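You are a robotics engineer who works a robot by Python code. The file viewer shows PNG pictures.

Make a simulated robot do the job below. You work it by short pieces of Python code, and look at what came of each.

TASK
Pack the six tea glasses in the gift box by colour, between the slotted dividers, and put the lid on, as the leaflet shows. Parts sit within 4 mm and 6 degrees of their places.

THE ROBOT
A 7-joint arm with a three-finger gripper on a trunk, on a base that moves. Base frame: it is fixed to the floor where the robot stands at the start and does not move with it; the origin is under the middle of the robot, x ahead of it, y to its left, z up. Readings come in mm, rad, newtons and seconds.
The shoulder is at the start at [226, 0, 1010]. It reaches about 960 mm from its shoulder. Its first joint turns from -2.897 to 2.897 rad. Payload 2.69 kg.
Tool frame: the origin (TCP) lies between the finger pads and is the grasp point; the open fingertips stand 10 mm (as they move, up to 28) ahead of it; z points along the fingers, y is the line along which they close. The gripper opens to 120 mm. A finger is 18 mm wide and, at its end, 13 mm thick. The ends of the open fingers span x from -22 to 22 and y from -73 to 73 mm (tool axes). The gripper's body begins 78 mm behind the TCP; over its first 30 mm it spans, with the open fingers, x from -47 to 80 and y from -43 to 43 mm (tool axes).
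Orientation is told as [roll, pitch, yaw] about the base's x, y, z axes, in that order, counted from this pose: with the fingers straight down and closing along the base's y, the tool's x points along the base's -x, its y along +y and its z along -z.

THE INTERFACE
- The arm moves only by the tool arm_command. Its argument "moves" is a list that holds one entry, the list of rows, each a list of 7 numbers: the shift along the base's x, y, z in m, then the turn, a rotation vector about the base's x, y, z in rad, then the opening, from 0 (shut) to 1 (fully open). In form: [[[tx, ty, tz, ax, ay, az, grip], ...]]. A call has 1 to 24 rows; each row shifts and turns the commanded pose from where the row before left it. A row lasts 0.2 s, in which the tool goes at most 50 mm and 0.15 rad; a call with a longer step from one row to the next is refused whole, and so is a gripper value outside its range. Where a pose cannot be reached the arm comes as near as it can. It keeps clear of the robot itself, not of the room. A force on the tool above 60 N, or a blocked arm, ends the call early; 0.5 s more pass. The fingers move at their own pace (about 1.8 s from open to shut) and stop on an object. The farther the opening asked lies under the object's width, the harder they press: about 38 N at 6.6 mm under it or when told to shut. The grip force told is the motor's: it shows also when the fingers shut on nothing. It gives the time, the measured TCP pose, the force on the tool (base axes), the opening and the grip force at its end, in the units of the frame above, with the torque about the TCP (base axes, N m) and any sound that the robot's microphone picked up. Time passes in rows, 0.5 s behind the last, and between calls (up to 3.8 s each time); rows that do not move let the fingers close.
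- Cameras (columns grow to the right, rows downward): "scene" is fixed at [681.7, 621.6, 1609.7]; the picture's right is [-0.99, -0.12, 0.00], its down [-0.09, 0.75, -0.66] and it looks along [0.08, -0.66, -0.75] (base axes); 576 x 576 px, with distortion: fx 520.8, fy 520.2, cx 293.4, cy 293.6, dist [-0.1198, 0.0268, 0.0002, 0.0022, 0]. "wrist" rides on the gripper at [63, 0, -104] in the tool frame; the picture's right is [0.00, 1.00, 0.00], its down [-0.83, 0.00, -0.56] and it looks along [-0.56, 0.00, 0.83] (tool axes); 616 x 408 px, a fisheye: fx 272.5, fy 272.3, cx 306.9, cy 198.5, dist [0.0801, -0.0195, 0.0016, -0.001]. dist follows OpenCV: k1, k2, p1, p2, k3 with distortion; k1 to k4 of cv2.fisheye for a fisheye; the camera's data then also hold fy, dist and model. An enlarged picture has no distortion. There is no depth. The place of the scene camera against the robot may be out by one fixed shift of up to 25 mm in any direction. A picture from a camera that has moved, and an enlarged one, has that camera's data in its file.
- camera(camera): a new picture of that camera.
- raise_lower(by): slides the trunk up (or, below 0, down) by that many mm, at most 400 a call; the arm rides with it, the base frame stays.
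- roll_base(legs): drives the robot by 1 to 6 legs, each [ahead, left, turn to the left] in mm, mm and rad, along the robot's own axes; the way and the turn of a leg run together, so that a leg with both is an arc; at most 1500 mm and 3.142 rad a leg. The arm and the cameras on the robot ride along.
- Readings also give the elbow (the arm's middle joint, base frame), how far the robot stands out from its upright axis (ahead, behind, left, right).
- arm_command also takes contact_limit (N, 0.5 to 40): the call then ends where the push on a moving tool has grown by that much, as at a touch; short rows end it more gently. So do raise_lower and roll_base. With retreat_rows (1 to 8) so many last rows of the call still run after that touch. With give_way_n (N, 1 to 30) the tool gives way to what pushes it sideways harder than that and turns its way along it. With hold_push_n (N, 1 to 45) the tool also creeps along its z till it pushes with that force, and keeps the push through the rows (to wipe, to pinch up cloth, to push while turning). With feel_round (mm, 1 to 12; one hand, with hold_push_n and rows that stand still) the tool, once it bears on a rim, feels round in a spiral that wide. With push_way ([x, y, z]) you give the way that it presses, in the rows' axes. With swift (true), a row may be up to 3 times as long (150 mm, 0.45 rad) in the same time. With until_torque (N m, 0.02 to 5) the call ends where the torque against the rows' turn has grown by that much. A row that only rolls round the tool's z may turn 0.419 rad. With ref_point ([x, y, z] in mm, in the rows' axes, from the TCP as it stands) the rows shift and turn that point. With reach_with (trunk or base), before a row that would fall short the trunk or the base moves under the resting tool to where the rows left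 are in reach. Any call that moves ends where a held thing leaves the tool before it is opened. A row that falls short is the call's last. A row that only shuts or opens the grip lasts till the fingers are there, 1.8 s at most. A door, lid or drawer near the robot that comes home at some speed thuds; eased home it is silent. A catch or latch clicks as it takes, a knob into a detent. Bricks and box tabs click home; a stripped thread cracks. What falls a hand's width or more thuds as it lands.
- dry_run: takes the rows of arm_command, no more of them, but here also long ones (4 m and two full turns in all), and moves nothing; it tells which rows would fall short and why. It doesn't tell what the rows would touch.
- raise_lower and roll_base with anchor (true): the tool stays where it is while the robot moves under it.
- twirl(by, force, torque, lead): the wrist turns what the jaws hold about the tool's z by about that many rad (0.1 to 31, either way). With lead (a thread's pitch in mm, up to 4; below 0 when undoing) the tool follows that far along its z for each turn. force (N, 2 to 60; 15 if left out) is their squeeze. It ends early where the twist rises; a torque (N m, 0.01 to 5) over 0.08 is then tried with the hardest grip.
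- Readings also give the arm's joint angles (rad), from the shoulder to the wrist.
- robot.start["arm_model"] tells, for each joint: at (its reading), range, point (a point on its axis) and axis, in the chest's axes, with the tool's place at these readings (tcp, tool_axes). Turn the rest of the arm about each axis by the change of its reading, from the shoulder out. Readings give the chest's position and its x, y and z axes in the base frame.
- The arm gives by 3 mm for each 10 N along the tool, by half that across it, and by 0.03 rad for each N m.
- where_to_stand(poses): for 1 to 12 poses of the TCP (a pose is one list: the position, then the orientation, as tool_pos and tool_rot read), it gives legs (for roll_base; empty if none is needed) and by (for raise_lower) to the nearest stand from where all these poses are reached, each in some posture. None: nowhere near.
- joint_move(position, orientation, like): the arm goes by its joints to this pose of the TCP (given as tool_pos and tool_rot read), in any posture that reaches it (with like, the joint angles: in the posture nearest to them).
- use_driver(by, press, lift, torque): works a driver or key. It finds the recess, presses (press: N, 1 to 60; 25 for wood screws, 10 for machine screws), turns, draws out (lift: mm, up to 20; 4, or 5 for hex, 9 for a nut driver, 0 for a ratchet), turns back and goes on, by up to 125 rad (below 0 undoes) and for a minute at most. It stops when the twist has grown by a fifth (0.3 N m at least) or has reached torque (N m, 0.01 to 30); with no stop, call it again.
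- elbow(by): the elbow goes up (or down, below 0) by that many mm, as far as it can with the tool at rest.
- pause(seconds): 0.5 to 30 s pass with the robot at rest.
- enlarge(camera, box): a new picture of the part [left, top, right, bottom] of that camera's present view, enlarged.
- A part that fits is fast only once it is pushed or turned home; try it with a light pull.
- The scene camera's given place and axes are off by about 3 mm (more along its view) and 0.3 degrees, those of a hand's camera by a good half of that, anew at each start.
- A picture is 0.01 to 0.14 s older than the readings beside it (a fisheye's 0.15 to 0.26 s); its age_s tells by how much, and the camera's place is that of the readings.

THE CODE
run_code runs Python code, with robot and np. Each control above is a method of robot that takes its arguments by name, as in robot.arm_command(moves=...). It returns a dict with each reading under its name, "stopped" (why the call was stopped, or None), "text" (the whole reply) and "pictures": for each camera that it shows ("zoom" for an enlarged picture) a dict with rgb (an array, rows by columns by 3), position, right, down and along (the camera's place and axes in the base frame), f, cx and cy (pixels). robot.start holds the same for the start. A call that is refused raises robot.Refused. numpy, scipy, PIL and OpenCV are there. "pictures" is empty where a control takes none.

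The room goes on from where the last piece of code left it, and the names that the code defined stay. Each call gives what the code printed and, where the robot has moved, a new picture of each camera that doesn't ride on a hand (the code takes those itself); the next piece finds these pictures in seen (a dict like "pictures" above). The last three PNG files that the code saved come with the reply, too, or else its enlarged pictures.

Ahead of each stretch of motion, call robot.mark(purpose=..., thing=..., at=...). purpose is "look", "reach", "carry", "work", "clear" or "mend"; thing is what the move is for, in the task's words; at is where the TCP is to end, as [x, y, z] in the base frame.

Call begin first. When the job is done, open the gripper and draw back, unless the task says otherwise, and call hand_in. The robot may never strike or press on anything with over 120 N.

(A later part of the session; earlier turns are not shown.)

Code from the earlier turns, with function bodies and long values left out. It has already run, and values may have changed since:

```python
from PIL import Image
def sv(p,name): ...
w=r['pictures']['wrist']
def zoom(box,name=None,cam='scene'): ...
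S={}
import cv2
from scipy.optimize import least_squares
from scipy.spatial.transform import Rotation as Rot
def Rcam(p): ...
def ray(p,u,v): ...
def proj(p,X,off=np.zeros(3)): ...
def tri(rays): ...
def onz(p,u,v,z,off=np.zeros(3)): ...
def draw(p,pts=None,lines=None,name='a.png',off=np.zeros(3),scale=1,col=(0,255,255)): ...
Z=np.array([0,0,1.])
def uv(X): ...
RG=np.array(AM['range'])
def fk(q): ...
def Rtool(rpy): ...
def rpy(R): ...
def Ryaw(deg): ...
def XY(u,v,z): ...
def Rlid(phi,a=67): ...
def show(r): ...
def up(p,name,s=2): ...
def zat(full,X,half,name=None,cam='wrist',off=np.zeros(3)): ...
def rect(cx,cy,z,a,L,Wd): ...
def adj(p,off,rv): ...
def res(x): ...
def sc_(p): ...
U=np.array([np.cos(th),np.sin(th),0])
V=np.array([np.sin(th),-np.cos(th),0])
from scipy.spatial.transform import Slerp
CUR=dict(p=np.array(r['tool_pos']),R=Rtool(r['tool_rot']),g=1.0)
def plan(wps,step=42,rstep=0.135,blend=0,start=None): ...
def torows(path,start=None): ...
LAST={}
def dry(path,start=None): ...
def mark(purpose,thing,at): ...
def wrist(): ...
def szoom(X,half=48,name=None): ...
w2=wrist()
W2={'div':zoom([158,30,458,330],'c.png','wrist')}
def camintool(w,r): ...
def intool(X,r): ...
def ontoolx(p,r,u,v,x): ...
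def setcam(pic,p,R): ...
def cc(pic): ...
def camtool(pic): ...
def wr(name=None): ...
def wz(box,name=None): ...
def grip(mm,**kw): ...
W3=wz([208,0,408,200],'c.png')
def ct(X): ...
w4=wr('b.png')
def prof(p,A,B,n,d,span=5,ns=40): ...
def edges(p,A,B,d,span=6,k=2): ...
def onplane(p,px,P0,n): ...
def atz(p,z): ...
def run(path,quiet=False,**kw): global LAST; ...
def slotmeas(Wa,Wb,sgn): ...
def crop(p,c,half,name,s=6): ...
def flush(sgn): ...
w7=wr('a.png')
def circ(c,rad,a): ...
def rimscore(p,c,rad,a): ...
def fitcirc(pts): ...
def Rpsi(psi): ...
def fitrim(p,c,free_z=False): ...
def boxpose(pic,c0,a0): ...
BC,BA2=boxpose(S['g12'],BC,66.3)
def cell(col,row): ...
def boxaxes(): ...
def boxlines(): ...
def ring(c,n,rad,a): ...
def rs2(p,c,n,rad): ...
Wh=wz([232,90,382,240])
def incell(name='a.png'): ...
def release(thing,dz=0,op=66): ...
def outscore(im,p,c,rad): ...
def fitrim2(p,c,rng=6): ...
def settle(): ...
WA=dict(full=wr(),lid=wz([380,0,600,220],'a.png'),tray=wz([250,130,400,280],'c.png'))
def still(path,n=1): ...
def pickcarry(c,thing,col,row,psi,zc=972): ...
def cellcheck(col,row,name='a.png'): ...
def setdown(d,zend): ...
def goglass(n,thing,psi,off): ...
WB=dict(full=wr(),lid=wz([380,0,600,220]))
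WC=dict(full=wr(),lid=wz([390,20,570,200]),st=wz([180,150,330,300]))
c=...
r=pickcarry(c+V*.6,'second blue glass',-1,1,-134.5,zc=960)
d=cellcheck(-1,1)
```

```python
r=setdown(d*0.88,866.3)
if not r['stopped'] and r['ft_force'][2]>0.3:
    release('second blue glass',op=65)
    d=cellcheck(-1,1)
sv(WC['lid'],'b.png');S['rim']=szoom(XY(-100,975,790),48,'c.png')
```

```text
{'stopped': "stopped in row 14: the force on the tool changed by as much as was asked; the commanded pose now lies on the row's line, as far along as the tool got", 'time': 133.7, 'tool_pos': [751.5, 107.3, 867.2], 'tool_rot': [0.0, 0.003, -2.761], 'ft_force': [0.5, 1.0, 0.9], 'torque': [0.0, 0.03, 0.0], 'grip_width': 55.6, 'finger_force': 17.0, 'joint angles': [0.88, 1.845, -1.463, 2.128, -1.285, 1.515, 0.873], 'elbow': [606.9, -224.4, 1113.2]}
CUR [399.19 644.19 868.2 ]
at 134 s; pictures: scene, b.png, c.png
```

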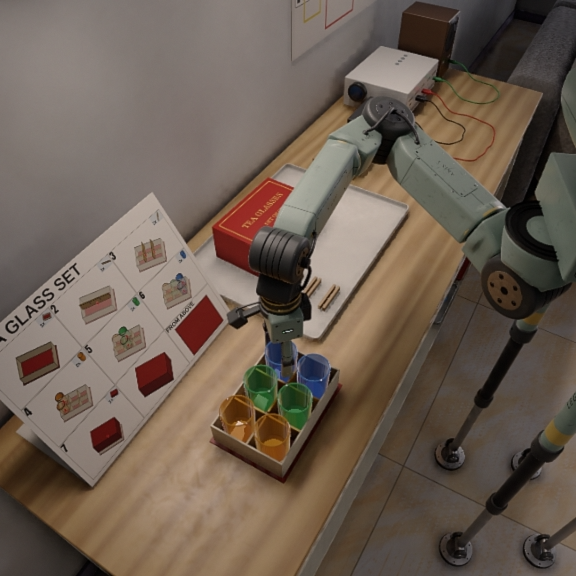

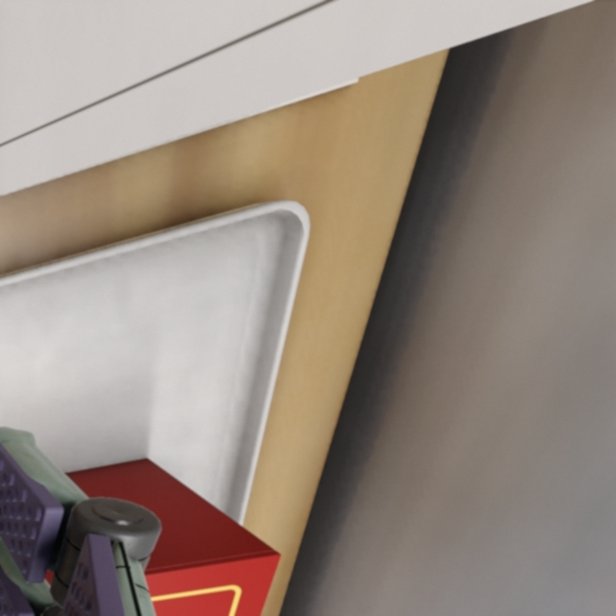

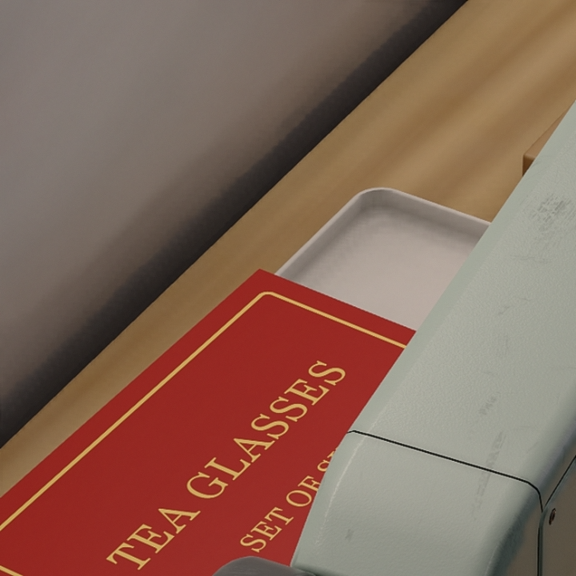

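```python
CUR['R']=Rpsi(-134.5);CUR['p'][2]=867.5
release('second blue glass',op=65)
st=sc_(S['traycorner']);sr=sc_(S['rim'])
for zz in (788,792):
    print('z',zz)
    print(' +u wrist',edges(WC['full'],XY(299,720,zz),XY(299,800,zz),U,span=10,k=3),'scene',edges(st,XY(299,660,zz),XY(299,720,zz),U,span=14,k=4))
    print(' near wrist',edges(w7,XY(120,622,zz),XY(200,622,zz),V,span=10,k=3),'scene',edges(st,XY(120,622,zz),XY(250,622,zz),V,span=10,k=4))
    print(' far WC',edges(WC['lid'],XY(190,980,zz),XY(270,980,zz),V,span=12,k=4),'WA',edges(WA['full'],XY(-50,980,zz),XY(-20,980,zz),V,span=12,k=3),'scene',edges(sr,XY(-170,980,zz),XY(-120,980,zz),V,span=12,k=3))
sl=sc_(S['lid'])
for n,rs in [('far+u top',[ray(WC['lid'],280,552),ray(sl,34,264),ray(w2,571.5,149.5)]),('far+u bot',[ray(WC['lid'],147,459),ray(sl,55,400)]),('far-u top',[ray(WA['lid'],245,492),ray(sl,291,36),ray(WB['full'],578,176)]),('near-u top',[ray(WA['lid'],64,92),ray(sl,529,131),ray(WB['full'],429,156)]),('near-u bot',[ray(WA['lid'],49,244),ray(sl,522,267),ray(WB['full'],388,112)])]:
    X,e=tri(rs);print(n,uv(X),np.round(e,1))
def tipof(pic,px,x):
    q=setcam(pic,np.zeros(3),np.eye(3));return onplane(q,px,np.array([x,0,0.]),np.array([1.,0,0]))
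print('w120',tipof(w,(436.5,137),22),tipof(w,(179.5,161.5),9))
print('w72',tipof(WC['full'],(379,124),22),tipof(WC['full'],(234.5,147),9))
print('w56',tipof(Wh,(525,145),22),tipof(Wh,(92,240),9))
print('w21',tipof(W2['div'],(341,221),22),tipof(W2['div'],(268,262),9))
print('w3',tipof(W3,(311,413),22),tipof(W3,(287,476),9))
```

```text
z 788
 +u wrist [(-2.2, 20.0), (0.6, 52.0), (6.2, 7.0)] scene [(-5.5, 30.0), (-3.4, 57.0), (6.1, 110.0), (7.8, 56.0)]
 near wrist [(-2.4, 43.0), (0.4, 24.0), (5.9, 10.0)] scene [(-8.1, 110.0), (0.1, 115.0), (4.3, 82.0), (6.6, 40.0)]
 far WC [(-5.5, 12.0), (-2.8, 19.0), (4.9, 50.0), (7.4, 86.0)] WA [(-6.1, 14.0), (1.6, 22.0), (5.0, 27.0)] scene [(-3.2, 11.0), (7.0, 42.0), (9.6, 103.0)]
z 792
 +u wrist [(-1.8, 20.0), (1.1, 53.0), (7.4, 7.0)] scene [(-2.8, 30.0), (-0.8, 57.0), (8.7, 110.0), (10.4, 56.0)]
 near wrist [(-0.6, 44.0), (2.2, 24.0), (7.3, 10.0)] scene [(-9.4, 108.0), (-1.2, 115.0), (3.0, 82.0), (5.3, 40.0)]
 far WC [(-7.1, 15.0), (-5.8, 19.0), (1.9, 51.0), (4.3, 87.0)] WA [(-8.8, 15.0), (-1.1, 23.0), (2.3, 28.0)] scene [(-6.2, 11.0), (3.9, 42.0), (6.6, 103.0)]
far+u top [202.39 938.98 872.91] [2.  2.1 0.3]
far+u bot [203.75 937.04 787.05] [1.7 1.7]
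far-u top [ -8.84 927.98 874.12] [1.2 2.6 1.5]
near-u top [ -1.33 784.5  875.27] [0.7 1.2 1.5]
near-u bot [ -0.37 783.77 787.14] [0.5 0.9 1.2]
w120 [22.   60.99 10.04] [  9.   -61.4    9.09]
w72 [22.   36.21 24.7 ] [  9.   -37.1   25.05]
w56 [22.   27.69 26.54] [  9.   -28.    26.64]
w21 [22.   10.76 26.21] [  9.   -10.87  26.98]
w3 [22.    1.7  26.12] [ 9.   -3.   26.57]
at 135 s; pictures: scene
```

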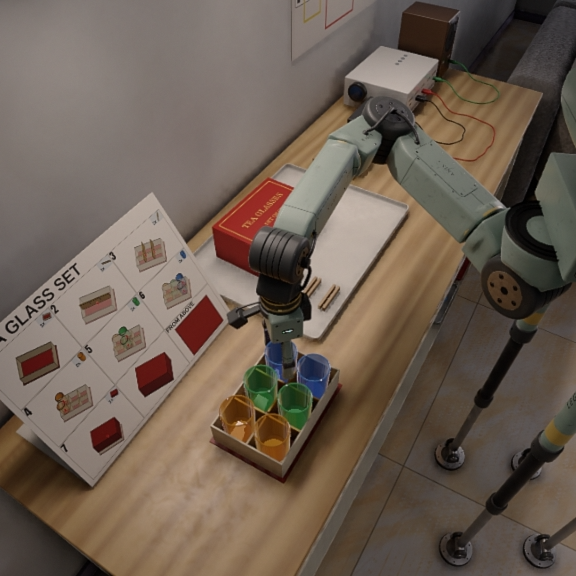

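```python
def tip(w_): return 27.9-62+np.sqrt(62**2-(w_/2-16.5)**2)
def RL(phi,a=66.4): return Rlid(phi,a)
def tcp_from_upper(X,phi,w_):
    R=RL(phi);return X-R[:,2]*tip(w_)-R[:,1]*(w_/2+10)
def tcp_from_lower(X,phi,w_,s=0,a=66.4):
    R=RL(phi,a);return X-R[:,2]*(tip(w_)-s)+R[:,1]*(w_/2)
UL=102
pre=tcp_from_upper(XY(UL,780,855),14,44);print(uv(pre))
p0=CUR['p'].copy()
Rm_=Slerp([0,1],Rot.from_matrix([CUR['R'],RL(14)]))
path=plan([(atz(p0,903),None,None),(atz(p0,920),None,44),(XY(215,685,915),Rm_(.55).as_matrix(),None),(XY(UL+4,722,850),Rm_(.97).as_matrix(),None),(pre,RL(14),None)],step=34,rstep=.12,blend=.7);print(len(path));dry(path)
def ikpath(path,q,chest):
    out=[]
    for p,R,g in path:
        q1=q.copy()
        def f(q):
            t,Rr,_=fk(q);return np.r_[(t+chest-p),Rot.from_matrix(Rr@R.T).as_rotvec()*200,(q-q1)*2]
        s=least_squares(f,np.clip(q,RG[:,0]+1e-4,RG[:,1]-1e-4),bounds=(RG[:,0],RG[:,1]));q=s.x;out.append((q,uv(fk(q)[2][3]+chest),np.abs(s.fun[:6]).max()))
    return out
end=dict(p=path[-1][0],R=path[-1][1],g=path[-1][2])
pl=tcp_from_lower(XY(468,541,800),12,92,4)
path2=plan([(XY(UL,810,850),RL(22),None),(XY(UL,760,935),RL(12),None),(atz(pl,935),None,None),(pl,None,None)],start=end,blend=.6)
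for q,e,err in ikpath(path+path2,np.array(LAST['joint angles']),np.array(LAST['chest position']))[::2]: print(q,e,round(err,1))
dry(path+path2)
```

```text
[102.   745.42 830.64]
16
would fall short: row 8, 9, 10, 11, 12, 13, 14, 15 (row 8: joint 4 at its end (1 is at the shoulder); short by 4.0 mm and 0.017 rad; the last pose is in reach with the trunk moved by -350.0 mm; with reach_with the robot looks for a place from which the rows are in reach)
[ 0.89  1.86 -1.43  2.12 -1.25  1.54  0.87] [  37.4  642.9 1120.2] 0.0
[ 0.95  1.93 -1.34  2.15 -1.24  1.6   0.82] [  21.79  627.04 1144.2 ] 0.0
[ 1.09  1.96 -1.31  2.32 -1.39  1.61  0.74] [ -16.11  599.73 1157.87] 0.0
[ 1.25  1.98 -1.29  2.49 -1.58  1.6   0.65] [ -58.04  564.38 1163.43] 0.0
[ 1.4   1.97 -1.31  2.57 -1.77  1.59  0.5 ] [ -92.56  531.26 1158.57] 14.2
[ 1.48  1.85 -1.41  2.57 -2.03  1.61  0.31] [-121.74  519.23 1115.28] 36.1
[ 1.72  1.57 -1.54  2.57 -2.42  1.43 -0.08] [-175.21  450.15 1012.74] 57.8
[ 2.73  0.62 -2.18  2.57 -2.86  0.73 -1.28] [  1.27 211.48 707.26] 22.6
[ 2.81  0.33 -2.2   2.57 -2.84  1.03 -1.52] [ 77.01 270.39 663.97] 12.4
[ 2.01  0.43 -1.46  2.57 -2.85  1.3  -1.28] [  9.4  351.7  685.45] 6.7
[ 1.95  0.58 -1.27  2.57 -2.57  1.23 -1.26] [-41.2  360.92 715.55] 35.5
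[ 1.21  1.7  -1.65  2.57 -2.74  2.01  0.24] [ -68.04  596.74 1053.65] 74.5
[ 0.73  2.16 -1.85  2.57 -2.19  2.01  0.88] [  99.59  620.61 1204.9 ] 60.2
[ 0.55  2.16 -1.75  2.57 -2.01  2.01  0.93] [ 155.37  625.38 1207.63] 48.9
[ 0.35  2.16 -1.73  2.57 -1.93  2.01  1.02] [ 216.41  620.4  1208.11] 38.3
[ 0.15  2.16 -1.76  2.55 -1.92  2.01  1.09] [ 274.62  604.43 1207.26] 36.6
[-0.38  2.16 -2.29  2.41 -1.78  2.01  1.47] [ 402.71  521.86 1193.64] 11.0
would fall short: row 4, 5, 6, 7, 8, 9, 10, 11, 12, 13, 14, 15, 16, 17 (row 4: joint 4 at its end (1 is at the shoulder); short by 4.0 mm and 0.017 rad; another posture of the arm reaches the last pose; with reach_with the robot looks for a place from which the rows are in reach)
at 135 s; pictures: scene
```

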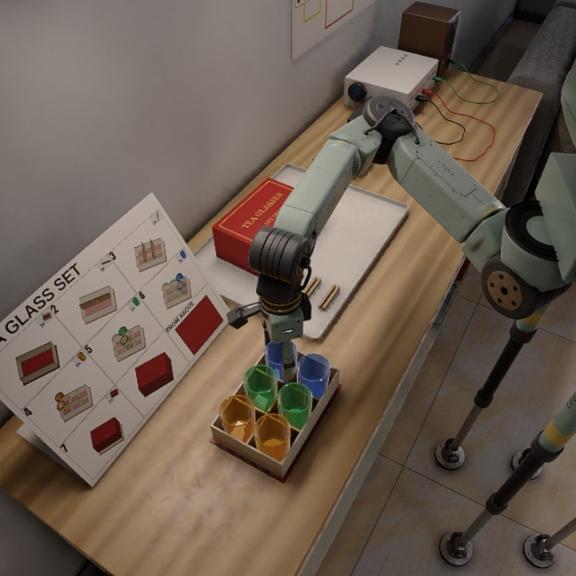

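```python
wf=wr('a.png');wz([0,150,200,350],'b.png')
def floor_map(pics,name):
    xs=np.arange(-1500,1000,4.);ys=np.arange(-1300,1500,4.)
    Xg,Yg=np.meshgrid(xs[::-1],ys[::-1],indexing='ij');Pn=np.c_[Xg.ravel(),Yg.ravel(),0*Xg.ravel()];outs=[]
    for p in pics:
        cz=(Pn-np.array(p['position']))@np.array(p['along']);q=proj(p,Pn);q[cz<50]=-10
        im=cv2.remap(p['rgb'],q[:,0].reshape(Xg.shape).astype('f'),q[:,1].reshape(Xg.shape).astype('f'),cv2.INTER_LINEAR)
        for c_,col in(((0,0),(0,255,0)),((-180,200),(255,0,0))): cv2.circle(im,(int((1500-c_[1])/4),int((1000-c_[0])/4)),76,col,1)
        outs.append(im)
    Image.fromarray(np.concatenate(outs,1)).save(name)
floor_map([w,w4],'c.png')
```

```text
cam-tool err [ 1.45  0.53 -0.2 ] [-0.09  0.17 -0.04]
at 135 s; pictures: a.png, b.png, c.png
```

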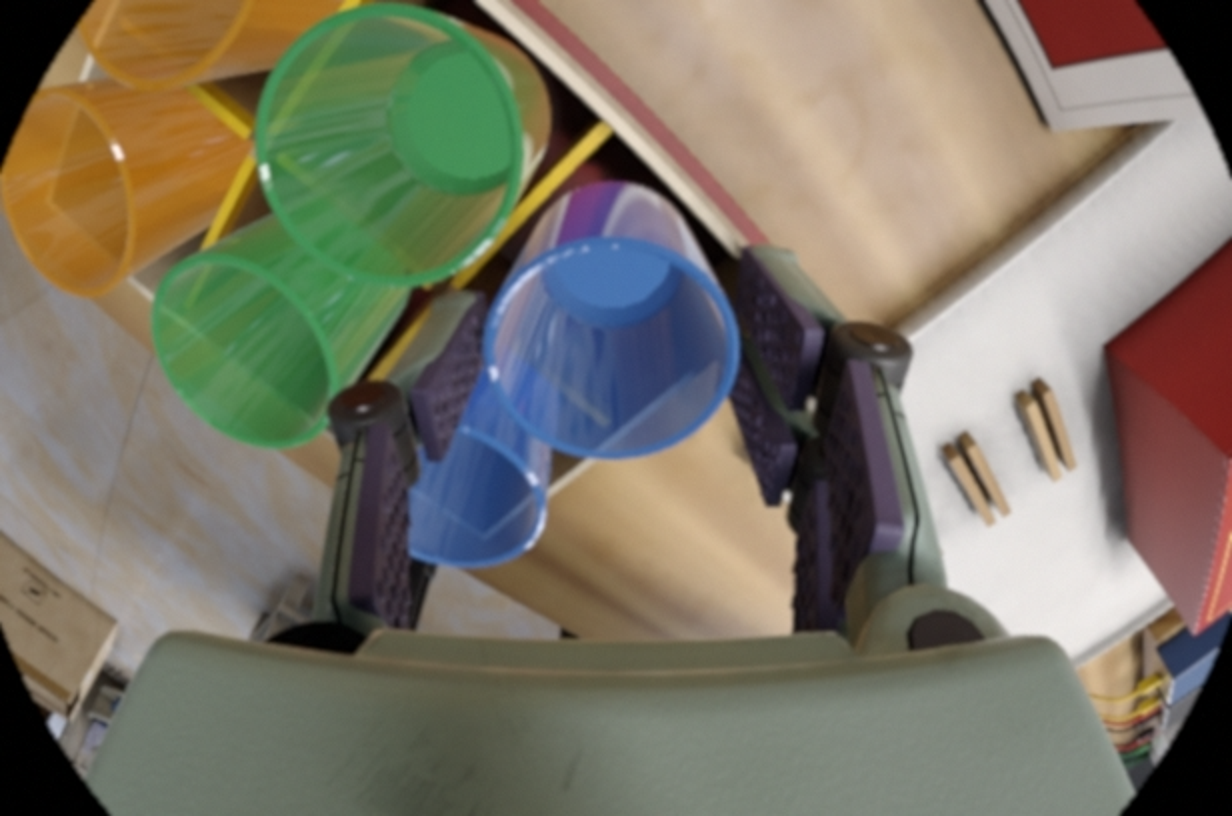

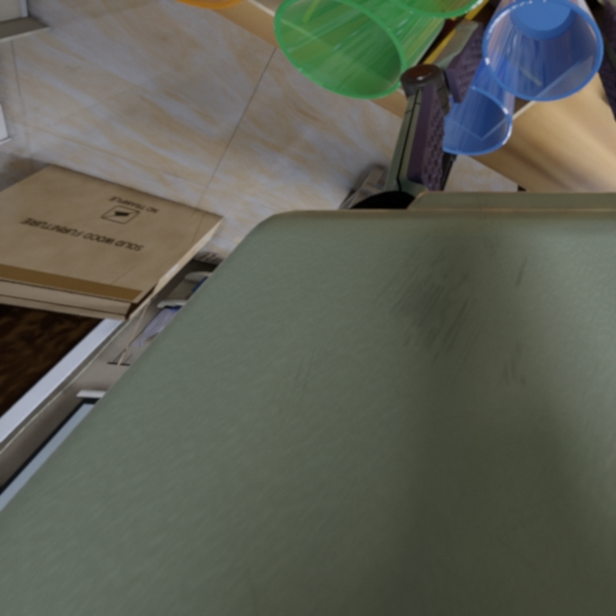

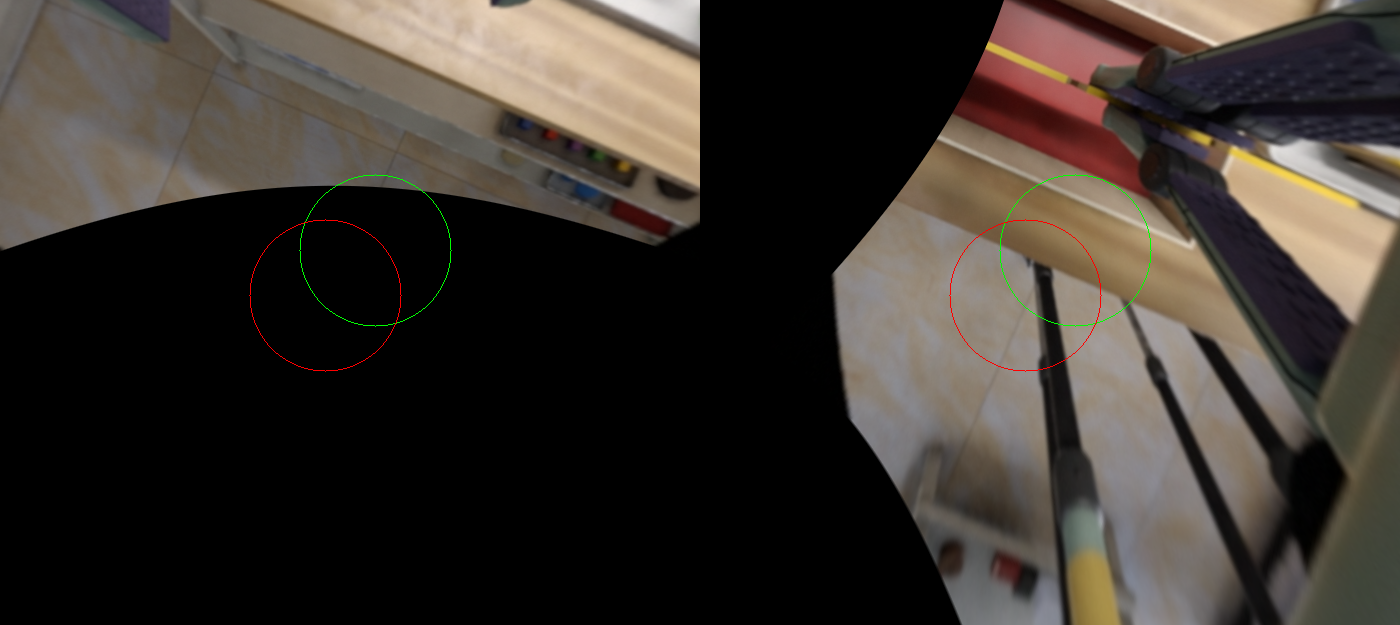

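```python
chest=np.array(LAST['chest position']);print(uv(chest+[100,0,0]))
def lidpaths(du,dv):
    D=XY(du,dv,0);s0=dict(p=atz(CUR['p'],925)+D,R=CUR['R'],g=44/120)
    Rm_=Slerp([0,1],Rot.from_matrix([CUR['R'],RL(14)]))
    pa=plan([(XY(UL+25,640,880),Rm_(.93).as_matrix(),None),(pre,RL(14),None)],step=40,rstep=.13,blend=1,start=s0)
    end=dict(p=pa[-1][0],R=pa[-1][1],g=pa[-1][2])
    pb=plan([(XY(UL,795,831),None,None),(XY(UL,838,895),None,None),(XY(UL,835,860),RL(22),None),(XY(UL,800,935),RL(12),None),(atz(pl,935),None,None),(pl,None,None),(pl-V*40,None,None)],start=end,blend=.3)
    return D,[(s0['p'],s0['R'],s0['g'])]+pa,pb
for du,dv in[(0,-340),(-60,-330),(40,-370)]:
    D,pa,pb=lidpaths(du,dv);print(du,dv,len(pa),len(pb))
    sh=[(p-D,R,g) for p,R,g in pa+pb];dry(sh)
    o=ikpath(pa+pb,np.array(LAST['joint angles']),chest+D)
    for i in (5,10,len(pa)-1,len(pa)+4,len(pa)+8,len(pa)+14,len(o)-5,len(o)-1): print('  ',o[i][0],o[i][1],round(o[i][2],1))
```

```text
[ 162.83  321.5  1011.6 ]
0 -340 16 21
would fall short: row 7, 8, 9, 10, 13, 14, 15, 16, 17, 18 (row 7: joint 5 at its end (1 is at the shoulder); short by 13.0 mm and 0.035 rad; another posture of the arm reaches the last pose; with reach_with the robot looks for a place from which the rows are in reach)
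   [ 1.15  1.96 -1.47  2.19 -1.71  1.51  0.45] [ -33.3   251.33 1151.42] 0.0
   [ 1.39  1.87 -1.78  2.14 -2.59  1.09  0.24] [-105.59  202.62 1111.03] 0.0
   [ 1.03  0.66 -0.68  1.58 -2.86  0.77 -1.4 ] [ 40.46 190.91 743.27] 10.9
   [ 1.08  1.23 -1.22  1.22 -2.71  0.7  -0.85] [-23.65 271.54 902.38] 0.0
   [ 1.16  1.84 -1.87  1.68 -2.86  0.83  0.22] [ -51.27  260.03 1097.68] 5.4
   [ 0.74  2.1  -2.05  2.02 -2.68  1.35  0.59] [  90.43  292.8  1180.94] 0.0
   [ 0.57  2.08 -2.02  2.02 -2.59  1.52  0.59] [ 144.49  304.6  1173.14] 0.0
   [ 0.43  1.91 -2.14  2.06 -2.69  1.71  0.72] [ 185.45  327.6  1114.23] 0.0
-60 -330 16 21
would fall short: row 7, 8, 9, 10, 12, 13 (row 7: joint 5 at its end (1 is at the shoulder); short by 7.0 mm and 0.017 rad; another posture of the arm reaches the last pose; with reach_with the robot looks for a place from which the rows are in reach)
   [ 1.07  1.98 -1.49  2.16 -1.7   1.52  0.49] [ -71.53  273.55 1156.07] 0.0
   [ 1.26  1.92 -1.81  2.15 -2.57  1.18  0.34] [-129.07  243.57 1127.84] 0.0
   [ 1.22  1.56 -1.79  1.63 -2.86  0.8  -0.05] [-134.16  264.54 1001.08] 22.6
   [ 1.03  1.66 -1.84  1.29 -2.71  0.62 -0.08] [ -79.24  303.27 1033.49] 0.0
   [ 0.98  2.01 -2.07  1.71 -2.86  0.9   0.49] [ -51.    289.16 1147.83] 0.0
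   [ 0.61  2.02 -1.99  1.93 -2.65  1.44  0.51] [  68.42  322.48 1153.35] 0.0
   [ 0.43  1.98 -1.97  1.89 -2.59  1.59  0.51] [ 128.13  327.39 1143.37] 0.0
   [ 0.31  1.83 -2.09  1.92 -2.67  1.75  0.64] [ 169.54  338.74 1087.76] 0.0
40 -370 18 21
would fall short: row 9, 10, 14, 15, 16, 17, 18, 19, 20 (row 9: joint 5 at its end (1 is at the shoulder); short by 71.0 mm and 0.07 rad; another posture of the arm reaches the last pose; with reach_with the robot looks for a place from which the rows are in reach)
   [ 1.14  1.94 -1.45  2.16 -1.63  1.53  0.45] [   6.19  223.16 1147.09] 0.0
   [ 1.39  1.89 -1.69  2.13 -2.33  1.16  0.17] [ -62.51  172.35 1119.54] 0.0
   [ 1.06  0.76 -0.73  1.44 -2.86  0.69 -1.34] [ 61.55 178.19 767.72] 1.1
   [ 0.88  1.08 -0.69  1.   -2.71  0.69 -1.37] [ 75.05 257.07 866.26] 0.0
   [ 1.23  1.51 -1.56  1.56 -2.86  0.77 -0.26] [-35.33 222.75 988.57] 3.6
   [ 0.81  2.13 -2.09  1.99 -2.73  1.23  0.61] [ 109.12  252.4  1189.1 ] 0.0
   [ 0.66  2.12 -2.06  2.02 -2.63  1.4   0.61] [ 156.32  265.31 1185.35] 0.0
   [ 0.53  1.95 -2.18  2.08 -2.74  1.61  0.73] [ 190.19  294.   1127.18] 0.0
at 135 s; pictures: scene
```

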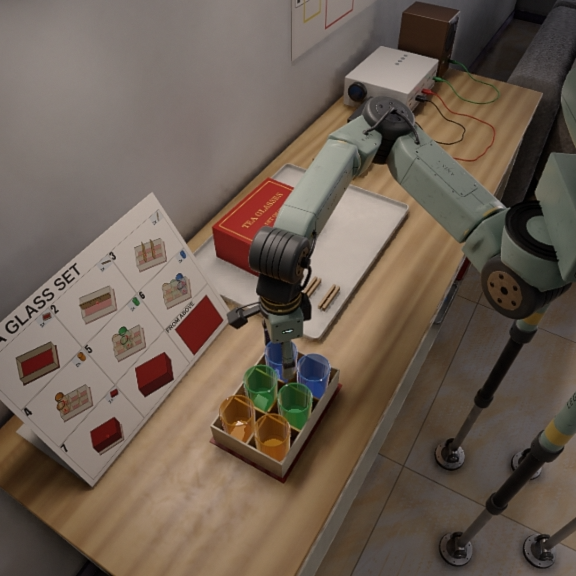

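```python
def RL(phi,a=66.4): return Rlid(phi,a)@np.diag([-1.,-1,1])   # two fingers below, camera on the right
def EUP(R): return -R[:,1]
def tcp_from_upper(X,phi,w_):
    R=RL(phi);return X-R[:,2]*tip(w_)-EUP(R)*(w_/2+10)
def tcp_from_lower(X,phi,w_,s=0,a=66.4):
    R=RL(phi,a);return X-R[:,2]*(tip(w_)-s)+EUP(R)*(w_/2)
qn=np.array(LAST['joint angles'])
qs=ikpath([(atz(CUR['p'],925),CUR['R'],0)],qn,chest)[0][0]
via=XY(UL,700,875)
for du,dv in[(0,-320),(-60,-300),(-100,-280)]:
    D=XY(du,dv,0);print(du,dv)
    qe=ikpath([(via,RL(14),0)],np.array([1.3,1.65,-1.75,1.8,0.2,-0.9,0.]),chest+D)[0][0]
    print(qs,qe);print(np.array([uv(fk(qs+(qe-qs)*t_)[0]+chest+D) for t_ in np.linspace(0,1,8)]).round().tolist())
    pb=[(pre,RL(14),0),(XY(UL,795,831),RL(14),0),(XY(UL,838,895),RL(14),0),(XY(UL,835,860),RL(22),0),(XY(UL,800,935),RL(12),0),(XY(290,660,935),RL(12),0),(atz(pl,935),RL(12),0),(pl,RL(12),0),(pl-V*40,RL(12),0)]
    for q,e,err in ikpath(pb,qe,chest+D): print('  ',q,e,round(err,1))
```

```text
0 -320
[ 0.89  1.91 -1.35  2.08 -1.17  1.6   0.85] [ 1.47  1.57 -1.78  1.88  0.09 -0.81  0.04]
[[399.0, 324.0, 925.0], [445.0, 315.0, 918.0], [485.0, 339.0, 939.0], [499.0, 407.0, 972.0], [467.0, 505.0, 994.0], [383.0, 608.0, 988.0], [253.0, 682.0, 946.0], [102.0, 700.0, 875.0]]
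   [ 1.37  1.48 -1.8   1.68  0.   -0.72  0.06] [-109.77  235.64  970.44] 0.0
   [ 1.25  1.48 -1.79  1.47  0.03 -0.63  0.05] [-80.81 265.83 971.68] 0.0
   [ 1.15  1.62 -1.8   1.31  0.24 -0.54 -0.01] [ -54.21  290.69 1021.12] 0.0
   [ 1.11  1.68 -1.9   1.27  0.5  -0.5  -0.11] [ -42.09  298.1  1040.9 ] 0.0
   [ 1.26  1.67 -1.74  1.51  0.23 -0.63 -0.  ] [ -83.91  264.46 1039.85] 0.0
   [ 1.11  1.68 -1.71  2.    0.2  -1.26  0.12] [ -41.45  298.12 1044.92] 0.0
   [ 0.64  1.65 -1.69  2.06  0.26 -1.78  0.2 ] [ 113.99  359.15 1034.65] 0.0
   [ 0.62  1.54 -1.86  2.01  0.12 -1.77  0.3 ] [122.92 360.36 990.37] 0.0
   [ 0.59  1.53 -1.86  2.1   0.11 -1.88  0.32] [130.78 360.86 985.85] 0.0
-60 -300
[ 0.89  1.91 -1.35  2.08 -1.17  1.6   0.85] [ 1.39  1.57 -1.78  1.97  0.08 -0.98  0.07]
[[339.0, 344.0, 925.0], [394.0, 327.0, 917.0], [441.0, 344.0, 942.0], [462.0, 406.0, 978.0], [438.0, 502.0, 1002.0], [363.0, 605.0, 994.0], [244.0, 680.0, 948.0], [102.0, 700.0, 875.0]]
   [ 1.3   1.48 -1.82  1.77 -0.   -0.88  0.09] [-152.72  274.41  972.14] 0.0
   [ 1.2   1.49 -1.8   1.57  0.03 -0.78  0.08] [-126.02  298.94  973.13] 0.0
   [ 1.11  1.61 -1.77  1.42  0.22 -0.7   0.01] [-102.98  318.87 1017.95] 0.0
   [ 1.08  1.65 -1.83  1.39  0.44 -0.67 -0.09] [ -94.4   324.13 1030.03] 0.0
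   [ 1.21  1.65 -1.72  1.61  0.22 -0.79  0.01] [-130.01  297.17 1036.51] 0.0
   [ 0.97  1.66 -1.7   1.99  0.21 -1.4   0.12] [ -57.41  344.66 1038.42] 0.0
   [ 0.47  1.62 -1.68  1.95  0.26 -1.85  0.19] [ 117.36  382.6  1026.56] 0.0
   [ 0.45  1.51 -1.83  1.9   0.14 -1.83  0.3 ] [124.88 381.33 982.25] 0.0
   [ 0.42  1.5  -1.83  1.98  0.14 -1.94  0.31] [134.87 380.18 977.75] 0.0
-100 -280
[ 0.89  1.91 -1.35  2.08 -1.17  1.6   0.85] [ 1.33  1.57 -1.78  2.03  0.08 -1.1   0.09]
[[299.0, 364.0, 925.0], [359.0, 341.0, 917.0], [412.0, 353.0, 944.0], [437.0, 410.0, 982.0], [419.0, 504.0, 1007.0], [350.0, 606.0, 998.0], [237.0, 681.0, 950.0], [102.0, 700.0, 875.0]]
   [ 1.25  1.49 -1.83  1.84 -0.   -1.    0.11] [-179.86  306.89  972.96] 0.0
   [ 1.16  1.49 -1.81  1.65  0.03 -0.89  0.1 ] [-155.47  327.43  973.98] 0.0
   [ 1.09  1.6  -1.76  1.51  0.21 -0.81  0.02] [-135.22  344.12 1016.29] 0.0
   [ 1.06  1.63 -1.8   1.48  0.4  -0.79 -0.07] [-128.35  348.29 1024.12] 0.0
   [ 1.17  1.65 -1.71  1.69  0.21 -0.9   0.03] [-159.94  325.49 1035.09] 0.0
   [ 0.87  1.65 -1.69  1.99  0.22 -1.5   0.13] [ -64.67  379.21 1034.5 ] 0.0
   [ 0.35  1.61 -1.67  1.87  0.27 -1.9   0.19] [ 120.73  398.39 1021.92] 0.0
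   [ 0.33  1.5  -1.81  1.83  0.16 -1.87  0.29] [127.24 395.76 977.29] 0.0
   [ 0.3   1.49 -1.81  1.9   0.16 -1.98  0.31] [138.47 393.07 972.83] 0.0
at 135 s; pictures: none, as the robot has not moved
```

```python
p0=CUR['p'].copy()
mark('clear','second blue glass',atz(p0,930))
r=run(plan([(atz(p0,930),None,None)],step=25))
D=XY(10,-340,0)
mark('reach','lid',CUR['p']+D)
r=robot.roll_base(legs=[[float(D[0]),float(D[1]),0]]);show(r);LAST=r;print(r['robot x, y, heading'],r['chest position'],r['chest axes'])
S['six']=szoom(BC-0*Z,80,'a.png');sx=sc_(S['six']);print(uv(boxpose(S['six'],BC,BA2)[0]-BC))
for col in(1,0,-1):
    for row in(-1,1):
        k=atz(cell(col,row),864.3);print(col,row,uv(fitrim(sx,k)-k))
```

```text
{'stopped': None, 'time': 135.7, 'tool_pos': [750.0, 106.8, 930.8], 'tool_rot': [0.0, 0.003, -2.761], 'ft_force': [0.6, -0.1, -0.2], 'torque': [-0.02, 0.02, -0.01], 'grip_width': 64.7, 'finger_force': 0.0, 'joint angles': [0.892, 1.915, -1.337, 2.066, -1.161, 1.599, 0.841], 'elbow': [597.0, -218.4, 1141.7]}
uv [398.13 644.51 930.8 ] err [-1.06  0.33  0.8 ] [-0.12  0.12 -0.04] F [ 0.15  0.59 -0.2 ]
{'stopped': None, 'time': 138.1, 'tool_pos': [454.8, 254.4, 931.0], 'tool_rot': [0.0, 0.003, -2.753], 'ft_force': [-0.4, -0.2, -0.1], 'torque': [-0.02, 0.0, 0.0], 'grip_width': 64.7, 'finger_force': 0.0, 'joint angles': [0.89, 1.915, -1.337, 2.068, -1.161, 1.599, 0.841], 'elbow': [303.4, -73.0, 1141.1]}
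[-166.5, 164.2, 0.008] [-37.4, 163.2, 1011.9] [[1.0, 0.0069, 0.0003], [-0.0069, 1.0, -0.0002], [-0.0003, 0.0002, 1.0]]
[-0.   -0.02  0.  ]
1 -1 [2.99 0.56 0.  ]
1 1 [1.46 0.42 0.  ]
0 -1 [ 2.47 -1.98  0.  ]
0 1 [-0.3  -0.94  0.  ]
-1 -1 [ 1.99 -0.43  0.  ]
-1 1 [ 0.76 -2.59  0.  ]
at 138 s; pictures: scene, a.png
```

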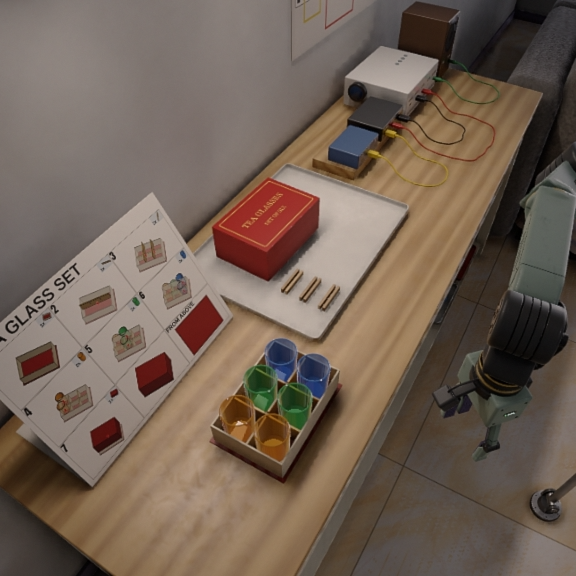

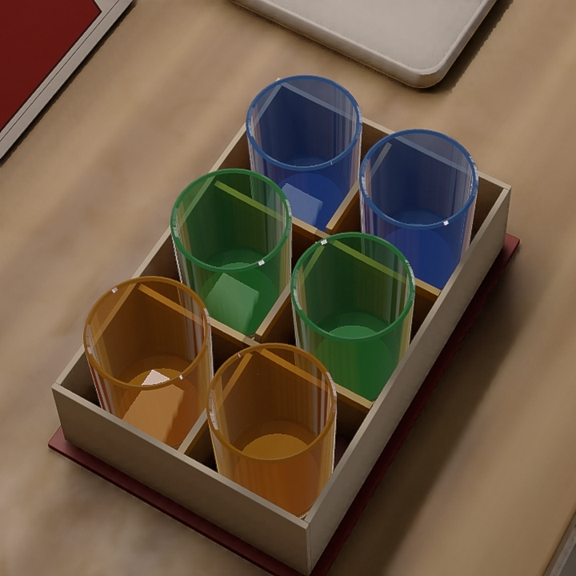

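```python
chest=np.array(r['chest position']);qs=np.array(r['joint angles'])
via=XY(UL,700,870)
qe=ikpath([(via,RL(14),0)],np.array([1.4,1.62,-1.75,1.85,0.15,-0.85,0.]),chest)[0][0];print(qe)
print(np.array([uv(fk(qs+(qe-qs)*t_)[0]+chest) for t_ in np.linspace(0,1,8)]).round().tolist())
mark('reach','lid',pre)
r=robot.joint_move(position=[float(x) for x in via],orientation=[float(x) for x in rpy(RL(14))],like=[float(x) for x in qe]);show(r);LAST=r
CUR.update(p=via.copy(),R=RL(14))
print(uv(np.array(r['tool_pos'])-via),np.degrees(uv(Rot.from_matrix(Rtool(r['tool_rot'])@CUR['R'].T).as_rotvec())))
wl=wr('a.png')
```

```text
[ 1.47  1.55 -1.78  1.84  0.08 -0.77  0.03]
[[412.0, 315.0, 931.0], [457.0, 309.0, 923.0], [496.0, 337.0, 944.0], [507.0, 406.0, 975.0], [473.0, 506.0, 996.0], [386.0, 609.0, 988.0], [255.0, 683.0, 944.0], [102.0, 700.0, 870.0]]
{'stopped': None, 'time': 141.7, 'tool_pos': [682.3, -186.8, 869.3], 'tool_rot': [-1.322, 0.001, 1.163], 'ft_force': [-0.1, 0.4, 0.1], 'torque': [0.01, 0.0, -0.03], 'grip_width': 64.7, 'finger_force': 0.1, 'joint angles': [1.491, 1.524, -1.752, 1.841, 0.094, -0.766, -0.023], 'elbow': [128.3, -190.0, 990.7]}
[-0.02  0.02 -0.7 ] [ 0.25 -0.06  0.23]
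cam-tool err [ 0.93  1.03 -0.33] [0.12 0.03 0.3 ]
at 142 s; pictures: scene, a.png
```

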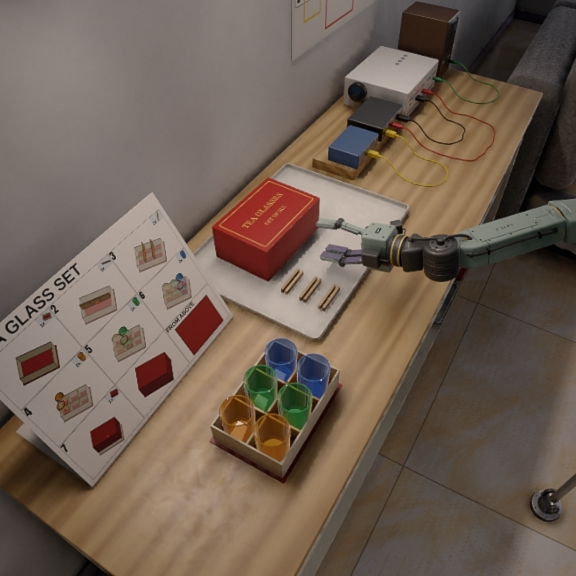

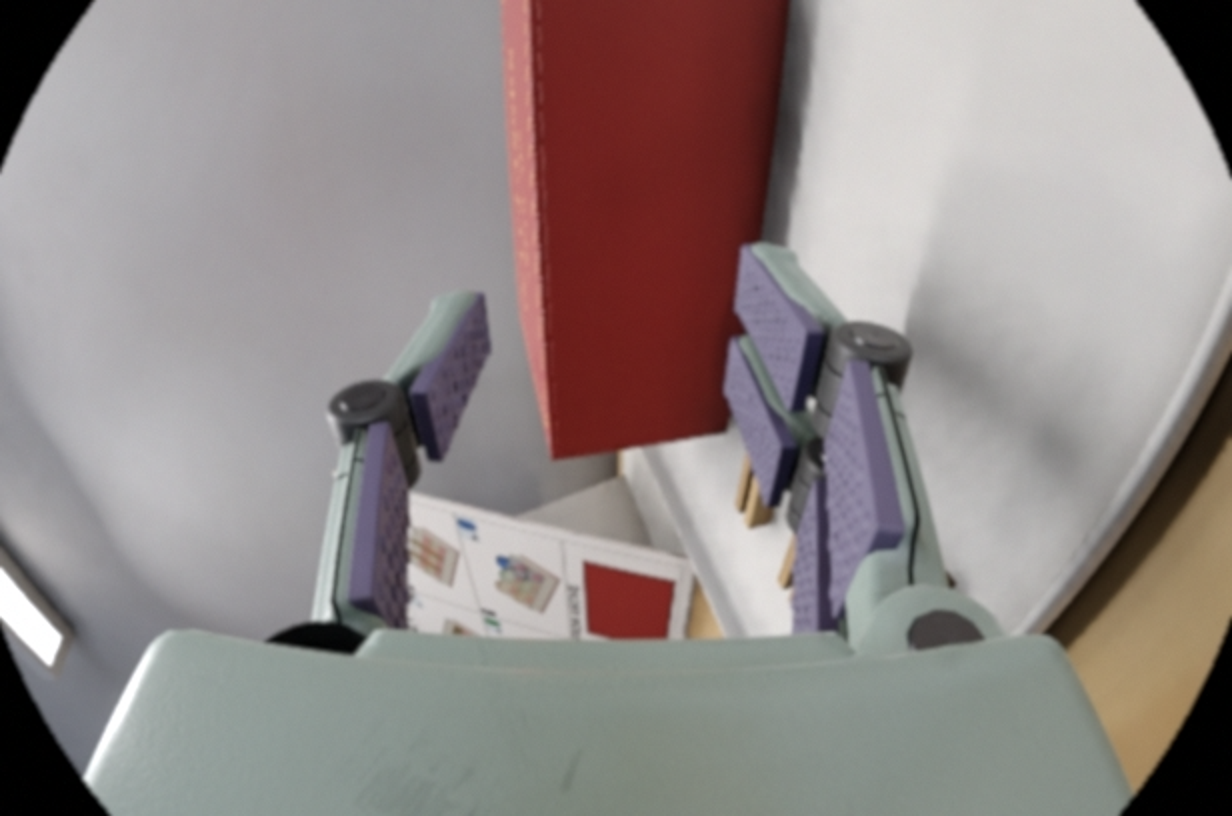

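```python
pre=tcp_from_upper(XY(UL,780,856.5),14,44);print(uv(pre))
r=run(still(plan([(pre,RL(14),44)],step=12),2))
wl=wr('a.png');WL=wz([168,0,448,280],'b.png');S['l1']=szoom(XY(UL,790,830),55,'c.png')
def nearwall(u): return 785+(u+3)*9.5/212
for a,b in[(10,40),(150,195)]:
    print('top',edges(WL,XY(a,nearwall(a),874),XY(b,nearwall(b),874),Z,k=2),'bot',edges(WL,XY(a,nearwall(a),784),XY(b,nearwall(b),784),Z,k=2))
```

```text
[102.   745.42 832.14]
{'stopped': None, 'time': 143.6, 'tool_pos': [724.1, -203.3, 832.4], 'tool_rot': [-1.322, 0.001, 1.163], 'ft_force': [0.3, 0.0, 0.0], 'torque': [-0.02, 0.03, 0.01], 'grip_width': 44.1, 'finger_force': 0.1, 'joint angles': [1.384, 1.438, -1.761, 1.637, 0.026, -0.681, -0.021], 'elbow': [164.6, -179.5, 957.0]}
uv [103.6  744.93 832.4 ] err [ 1.6  -0.5   0.26] [ 0.25 -0.06  0.23] F [0.12 0.27 0.  ]
cam-tool err [ 0.79 -0.55 -0.78] [0.17 0.02 0.16]
top [(-1.0, 68.0), (1.4, 239.0)] bot [(-5.5, 24.0), (1.8, 51.0)]
top [(1.0, 62.0), (3.5, 30.0)] bot [(-2.1, 15.0), (2.6, 42.0)]
at 144 s; pictures: scene, a.png, b.png, c.png
```

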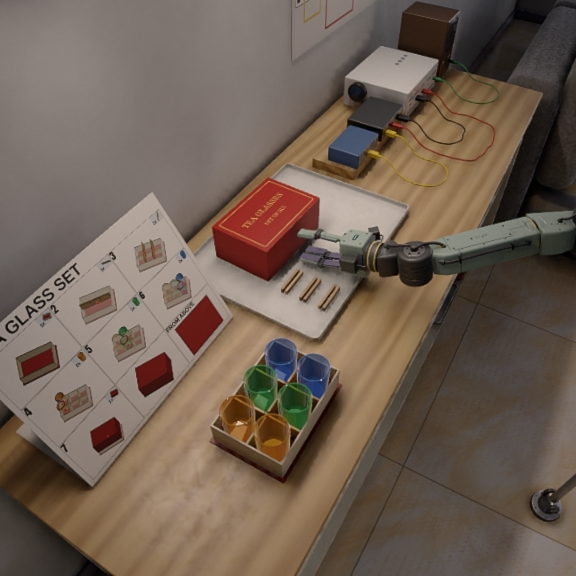

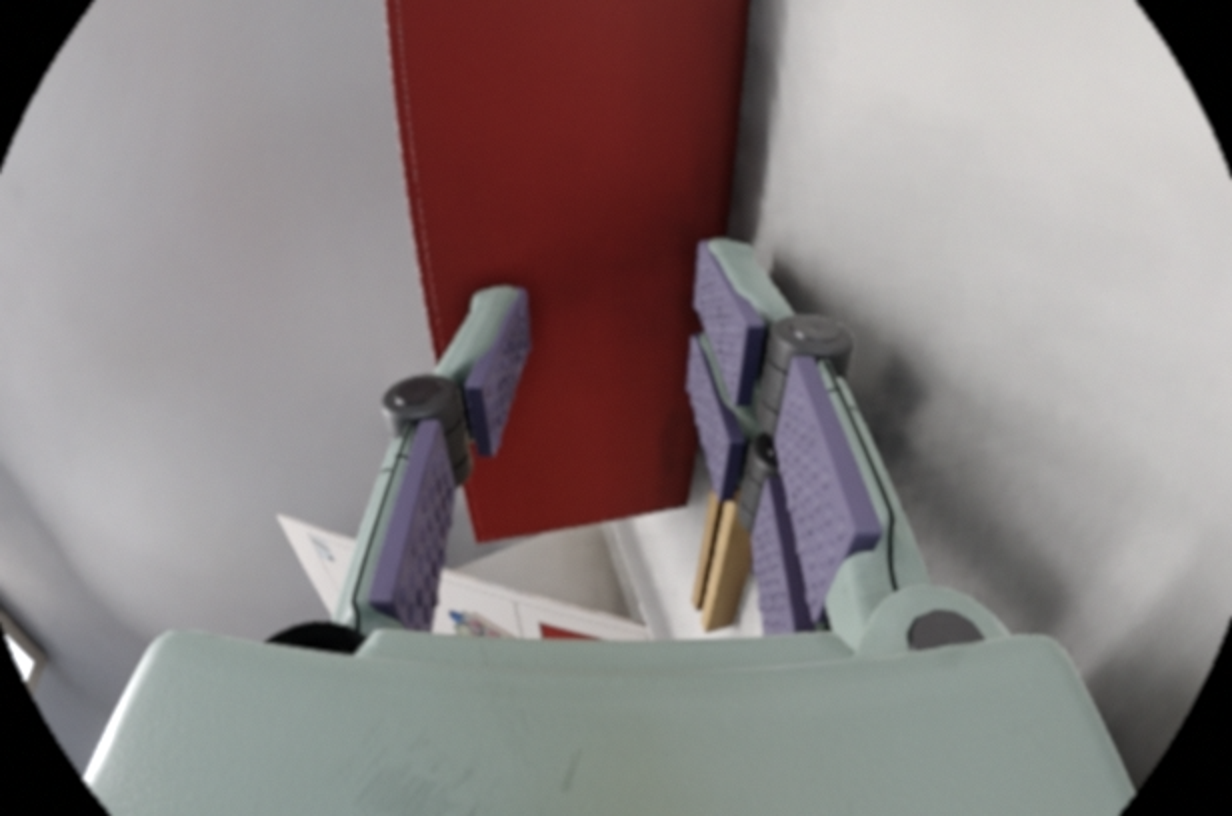

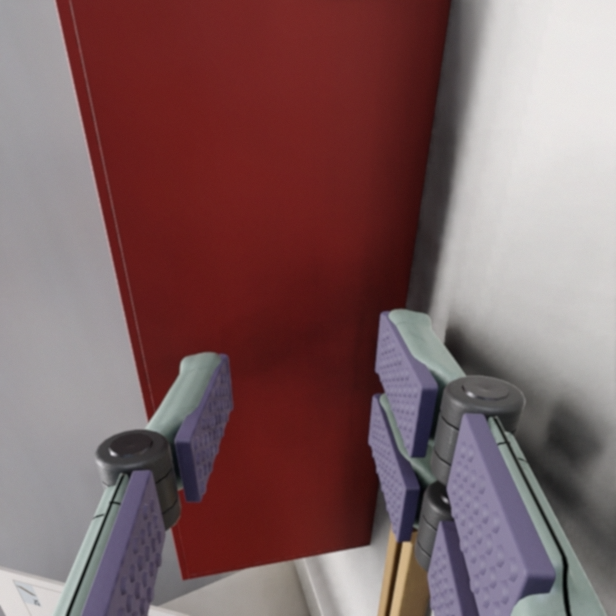

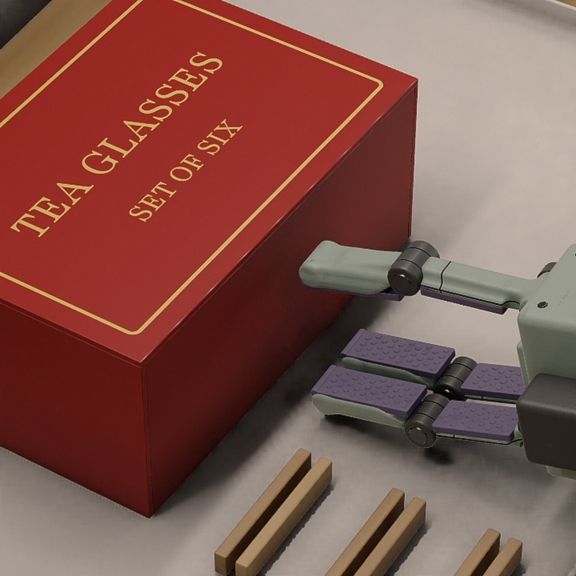

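```python
LL_,LW,LH=213.8,145.8,89.3
def lidcorners(E,R):
    """E: middle of near bottom outer edge; R columns: along, across(away), up"""
    return np.array([E+R@[a*LL_/2,b*LW,c*LH] for c in(0,1) for a,b in((-1,0),(1,0),(1,1),(-1,1))])
def lidR(alpha,yaw=0,roll=0): # alpha: near side up
    return Rot.from_rotvec(Z*np.radians(yaw)).as_matrix()@Rot.from_rotvec(V*np.radians(roll)).as_matrix()@Rot.from_rotvec(U*np.radians(alpha)).as_matrix()@np.c_[U,V,Z]
def lidlines(E,R):
    C=lidcorners(E,R);return [C[[4,5,6,7,4]],C[[4,0,1,5]],C[[1,2,6]]]
print(uv(lidR(10)[:,1]))
e=tcp_from_upper(XY(UL,832,856.5),14,44)
mark('work','lid',e)
r=run(still(plan([(e,None,None)],step=4),3),contact_limit=5)
WL=wz([168,0,448,280]);S['l2']=szoom(XY(UL,870,830),65)
E=XY(101,832,785);draw(WL,lines=lidlines(E,lidR(0)),name='a.png',scale=2);draw(sc_(S['l2']),lines=lidlines(E-Z*1.5,lidR(0)),name='b.png',scale=2)
```

```text
[ 0.    0.98 -0.17]
{'stopped': None, 'time': 147.2, 'tool_pos': [770.4, -224.2, 832.5], 'tool_rot': [-1.322, 0.001, 1.163], 'ft_force': [0.2, 0.2, -0.3], 'torque': [0.01, -0.03, 0.03], 'grip_width': 44.1, 'finger_force': 0.0, 'joint angles': [1.26, 1.44, -1.74, 1.414, 0.065, -0.579, -0.038], 'elbow': [209.6, -163.8, 958.9]}
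uv [102.98 795.72 832.5 ] err [ 0.98 -1.7   0.36] [ 0.25 -0.06  0.23] F [ 0.26  0.1  -0.3 ]
at 147 s; pictures: scene, a.png, b.png
```

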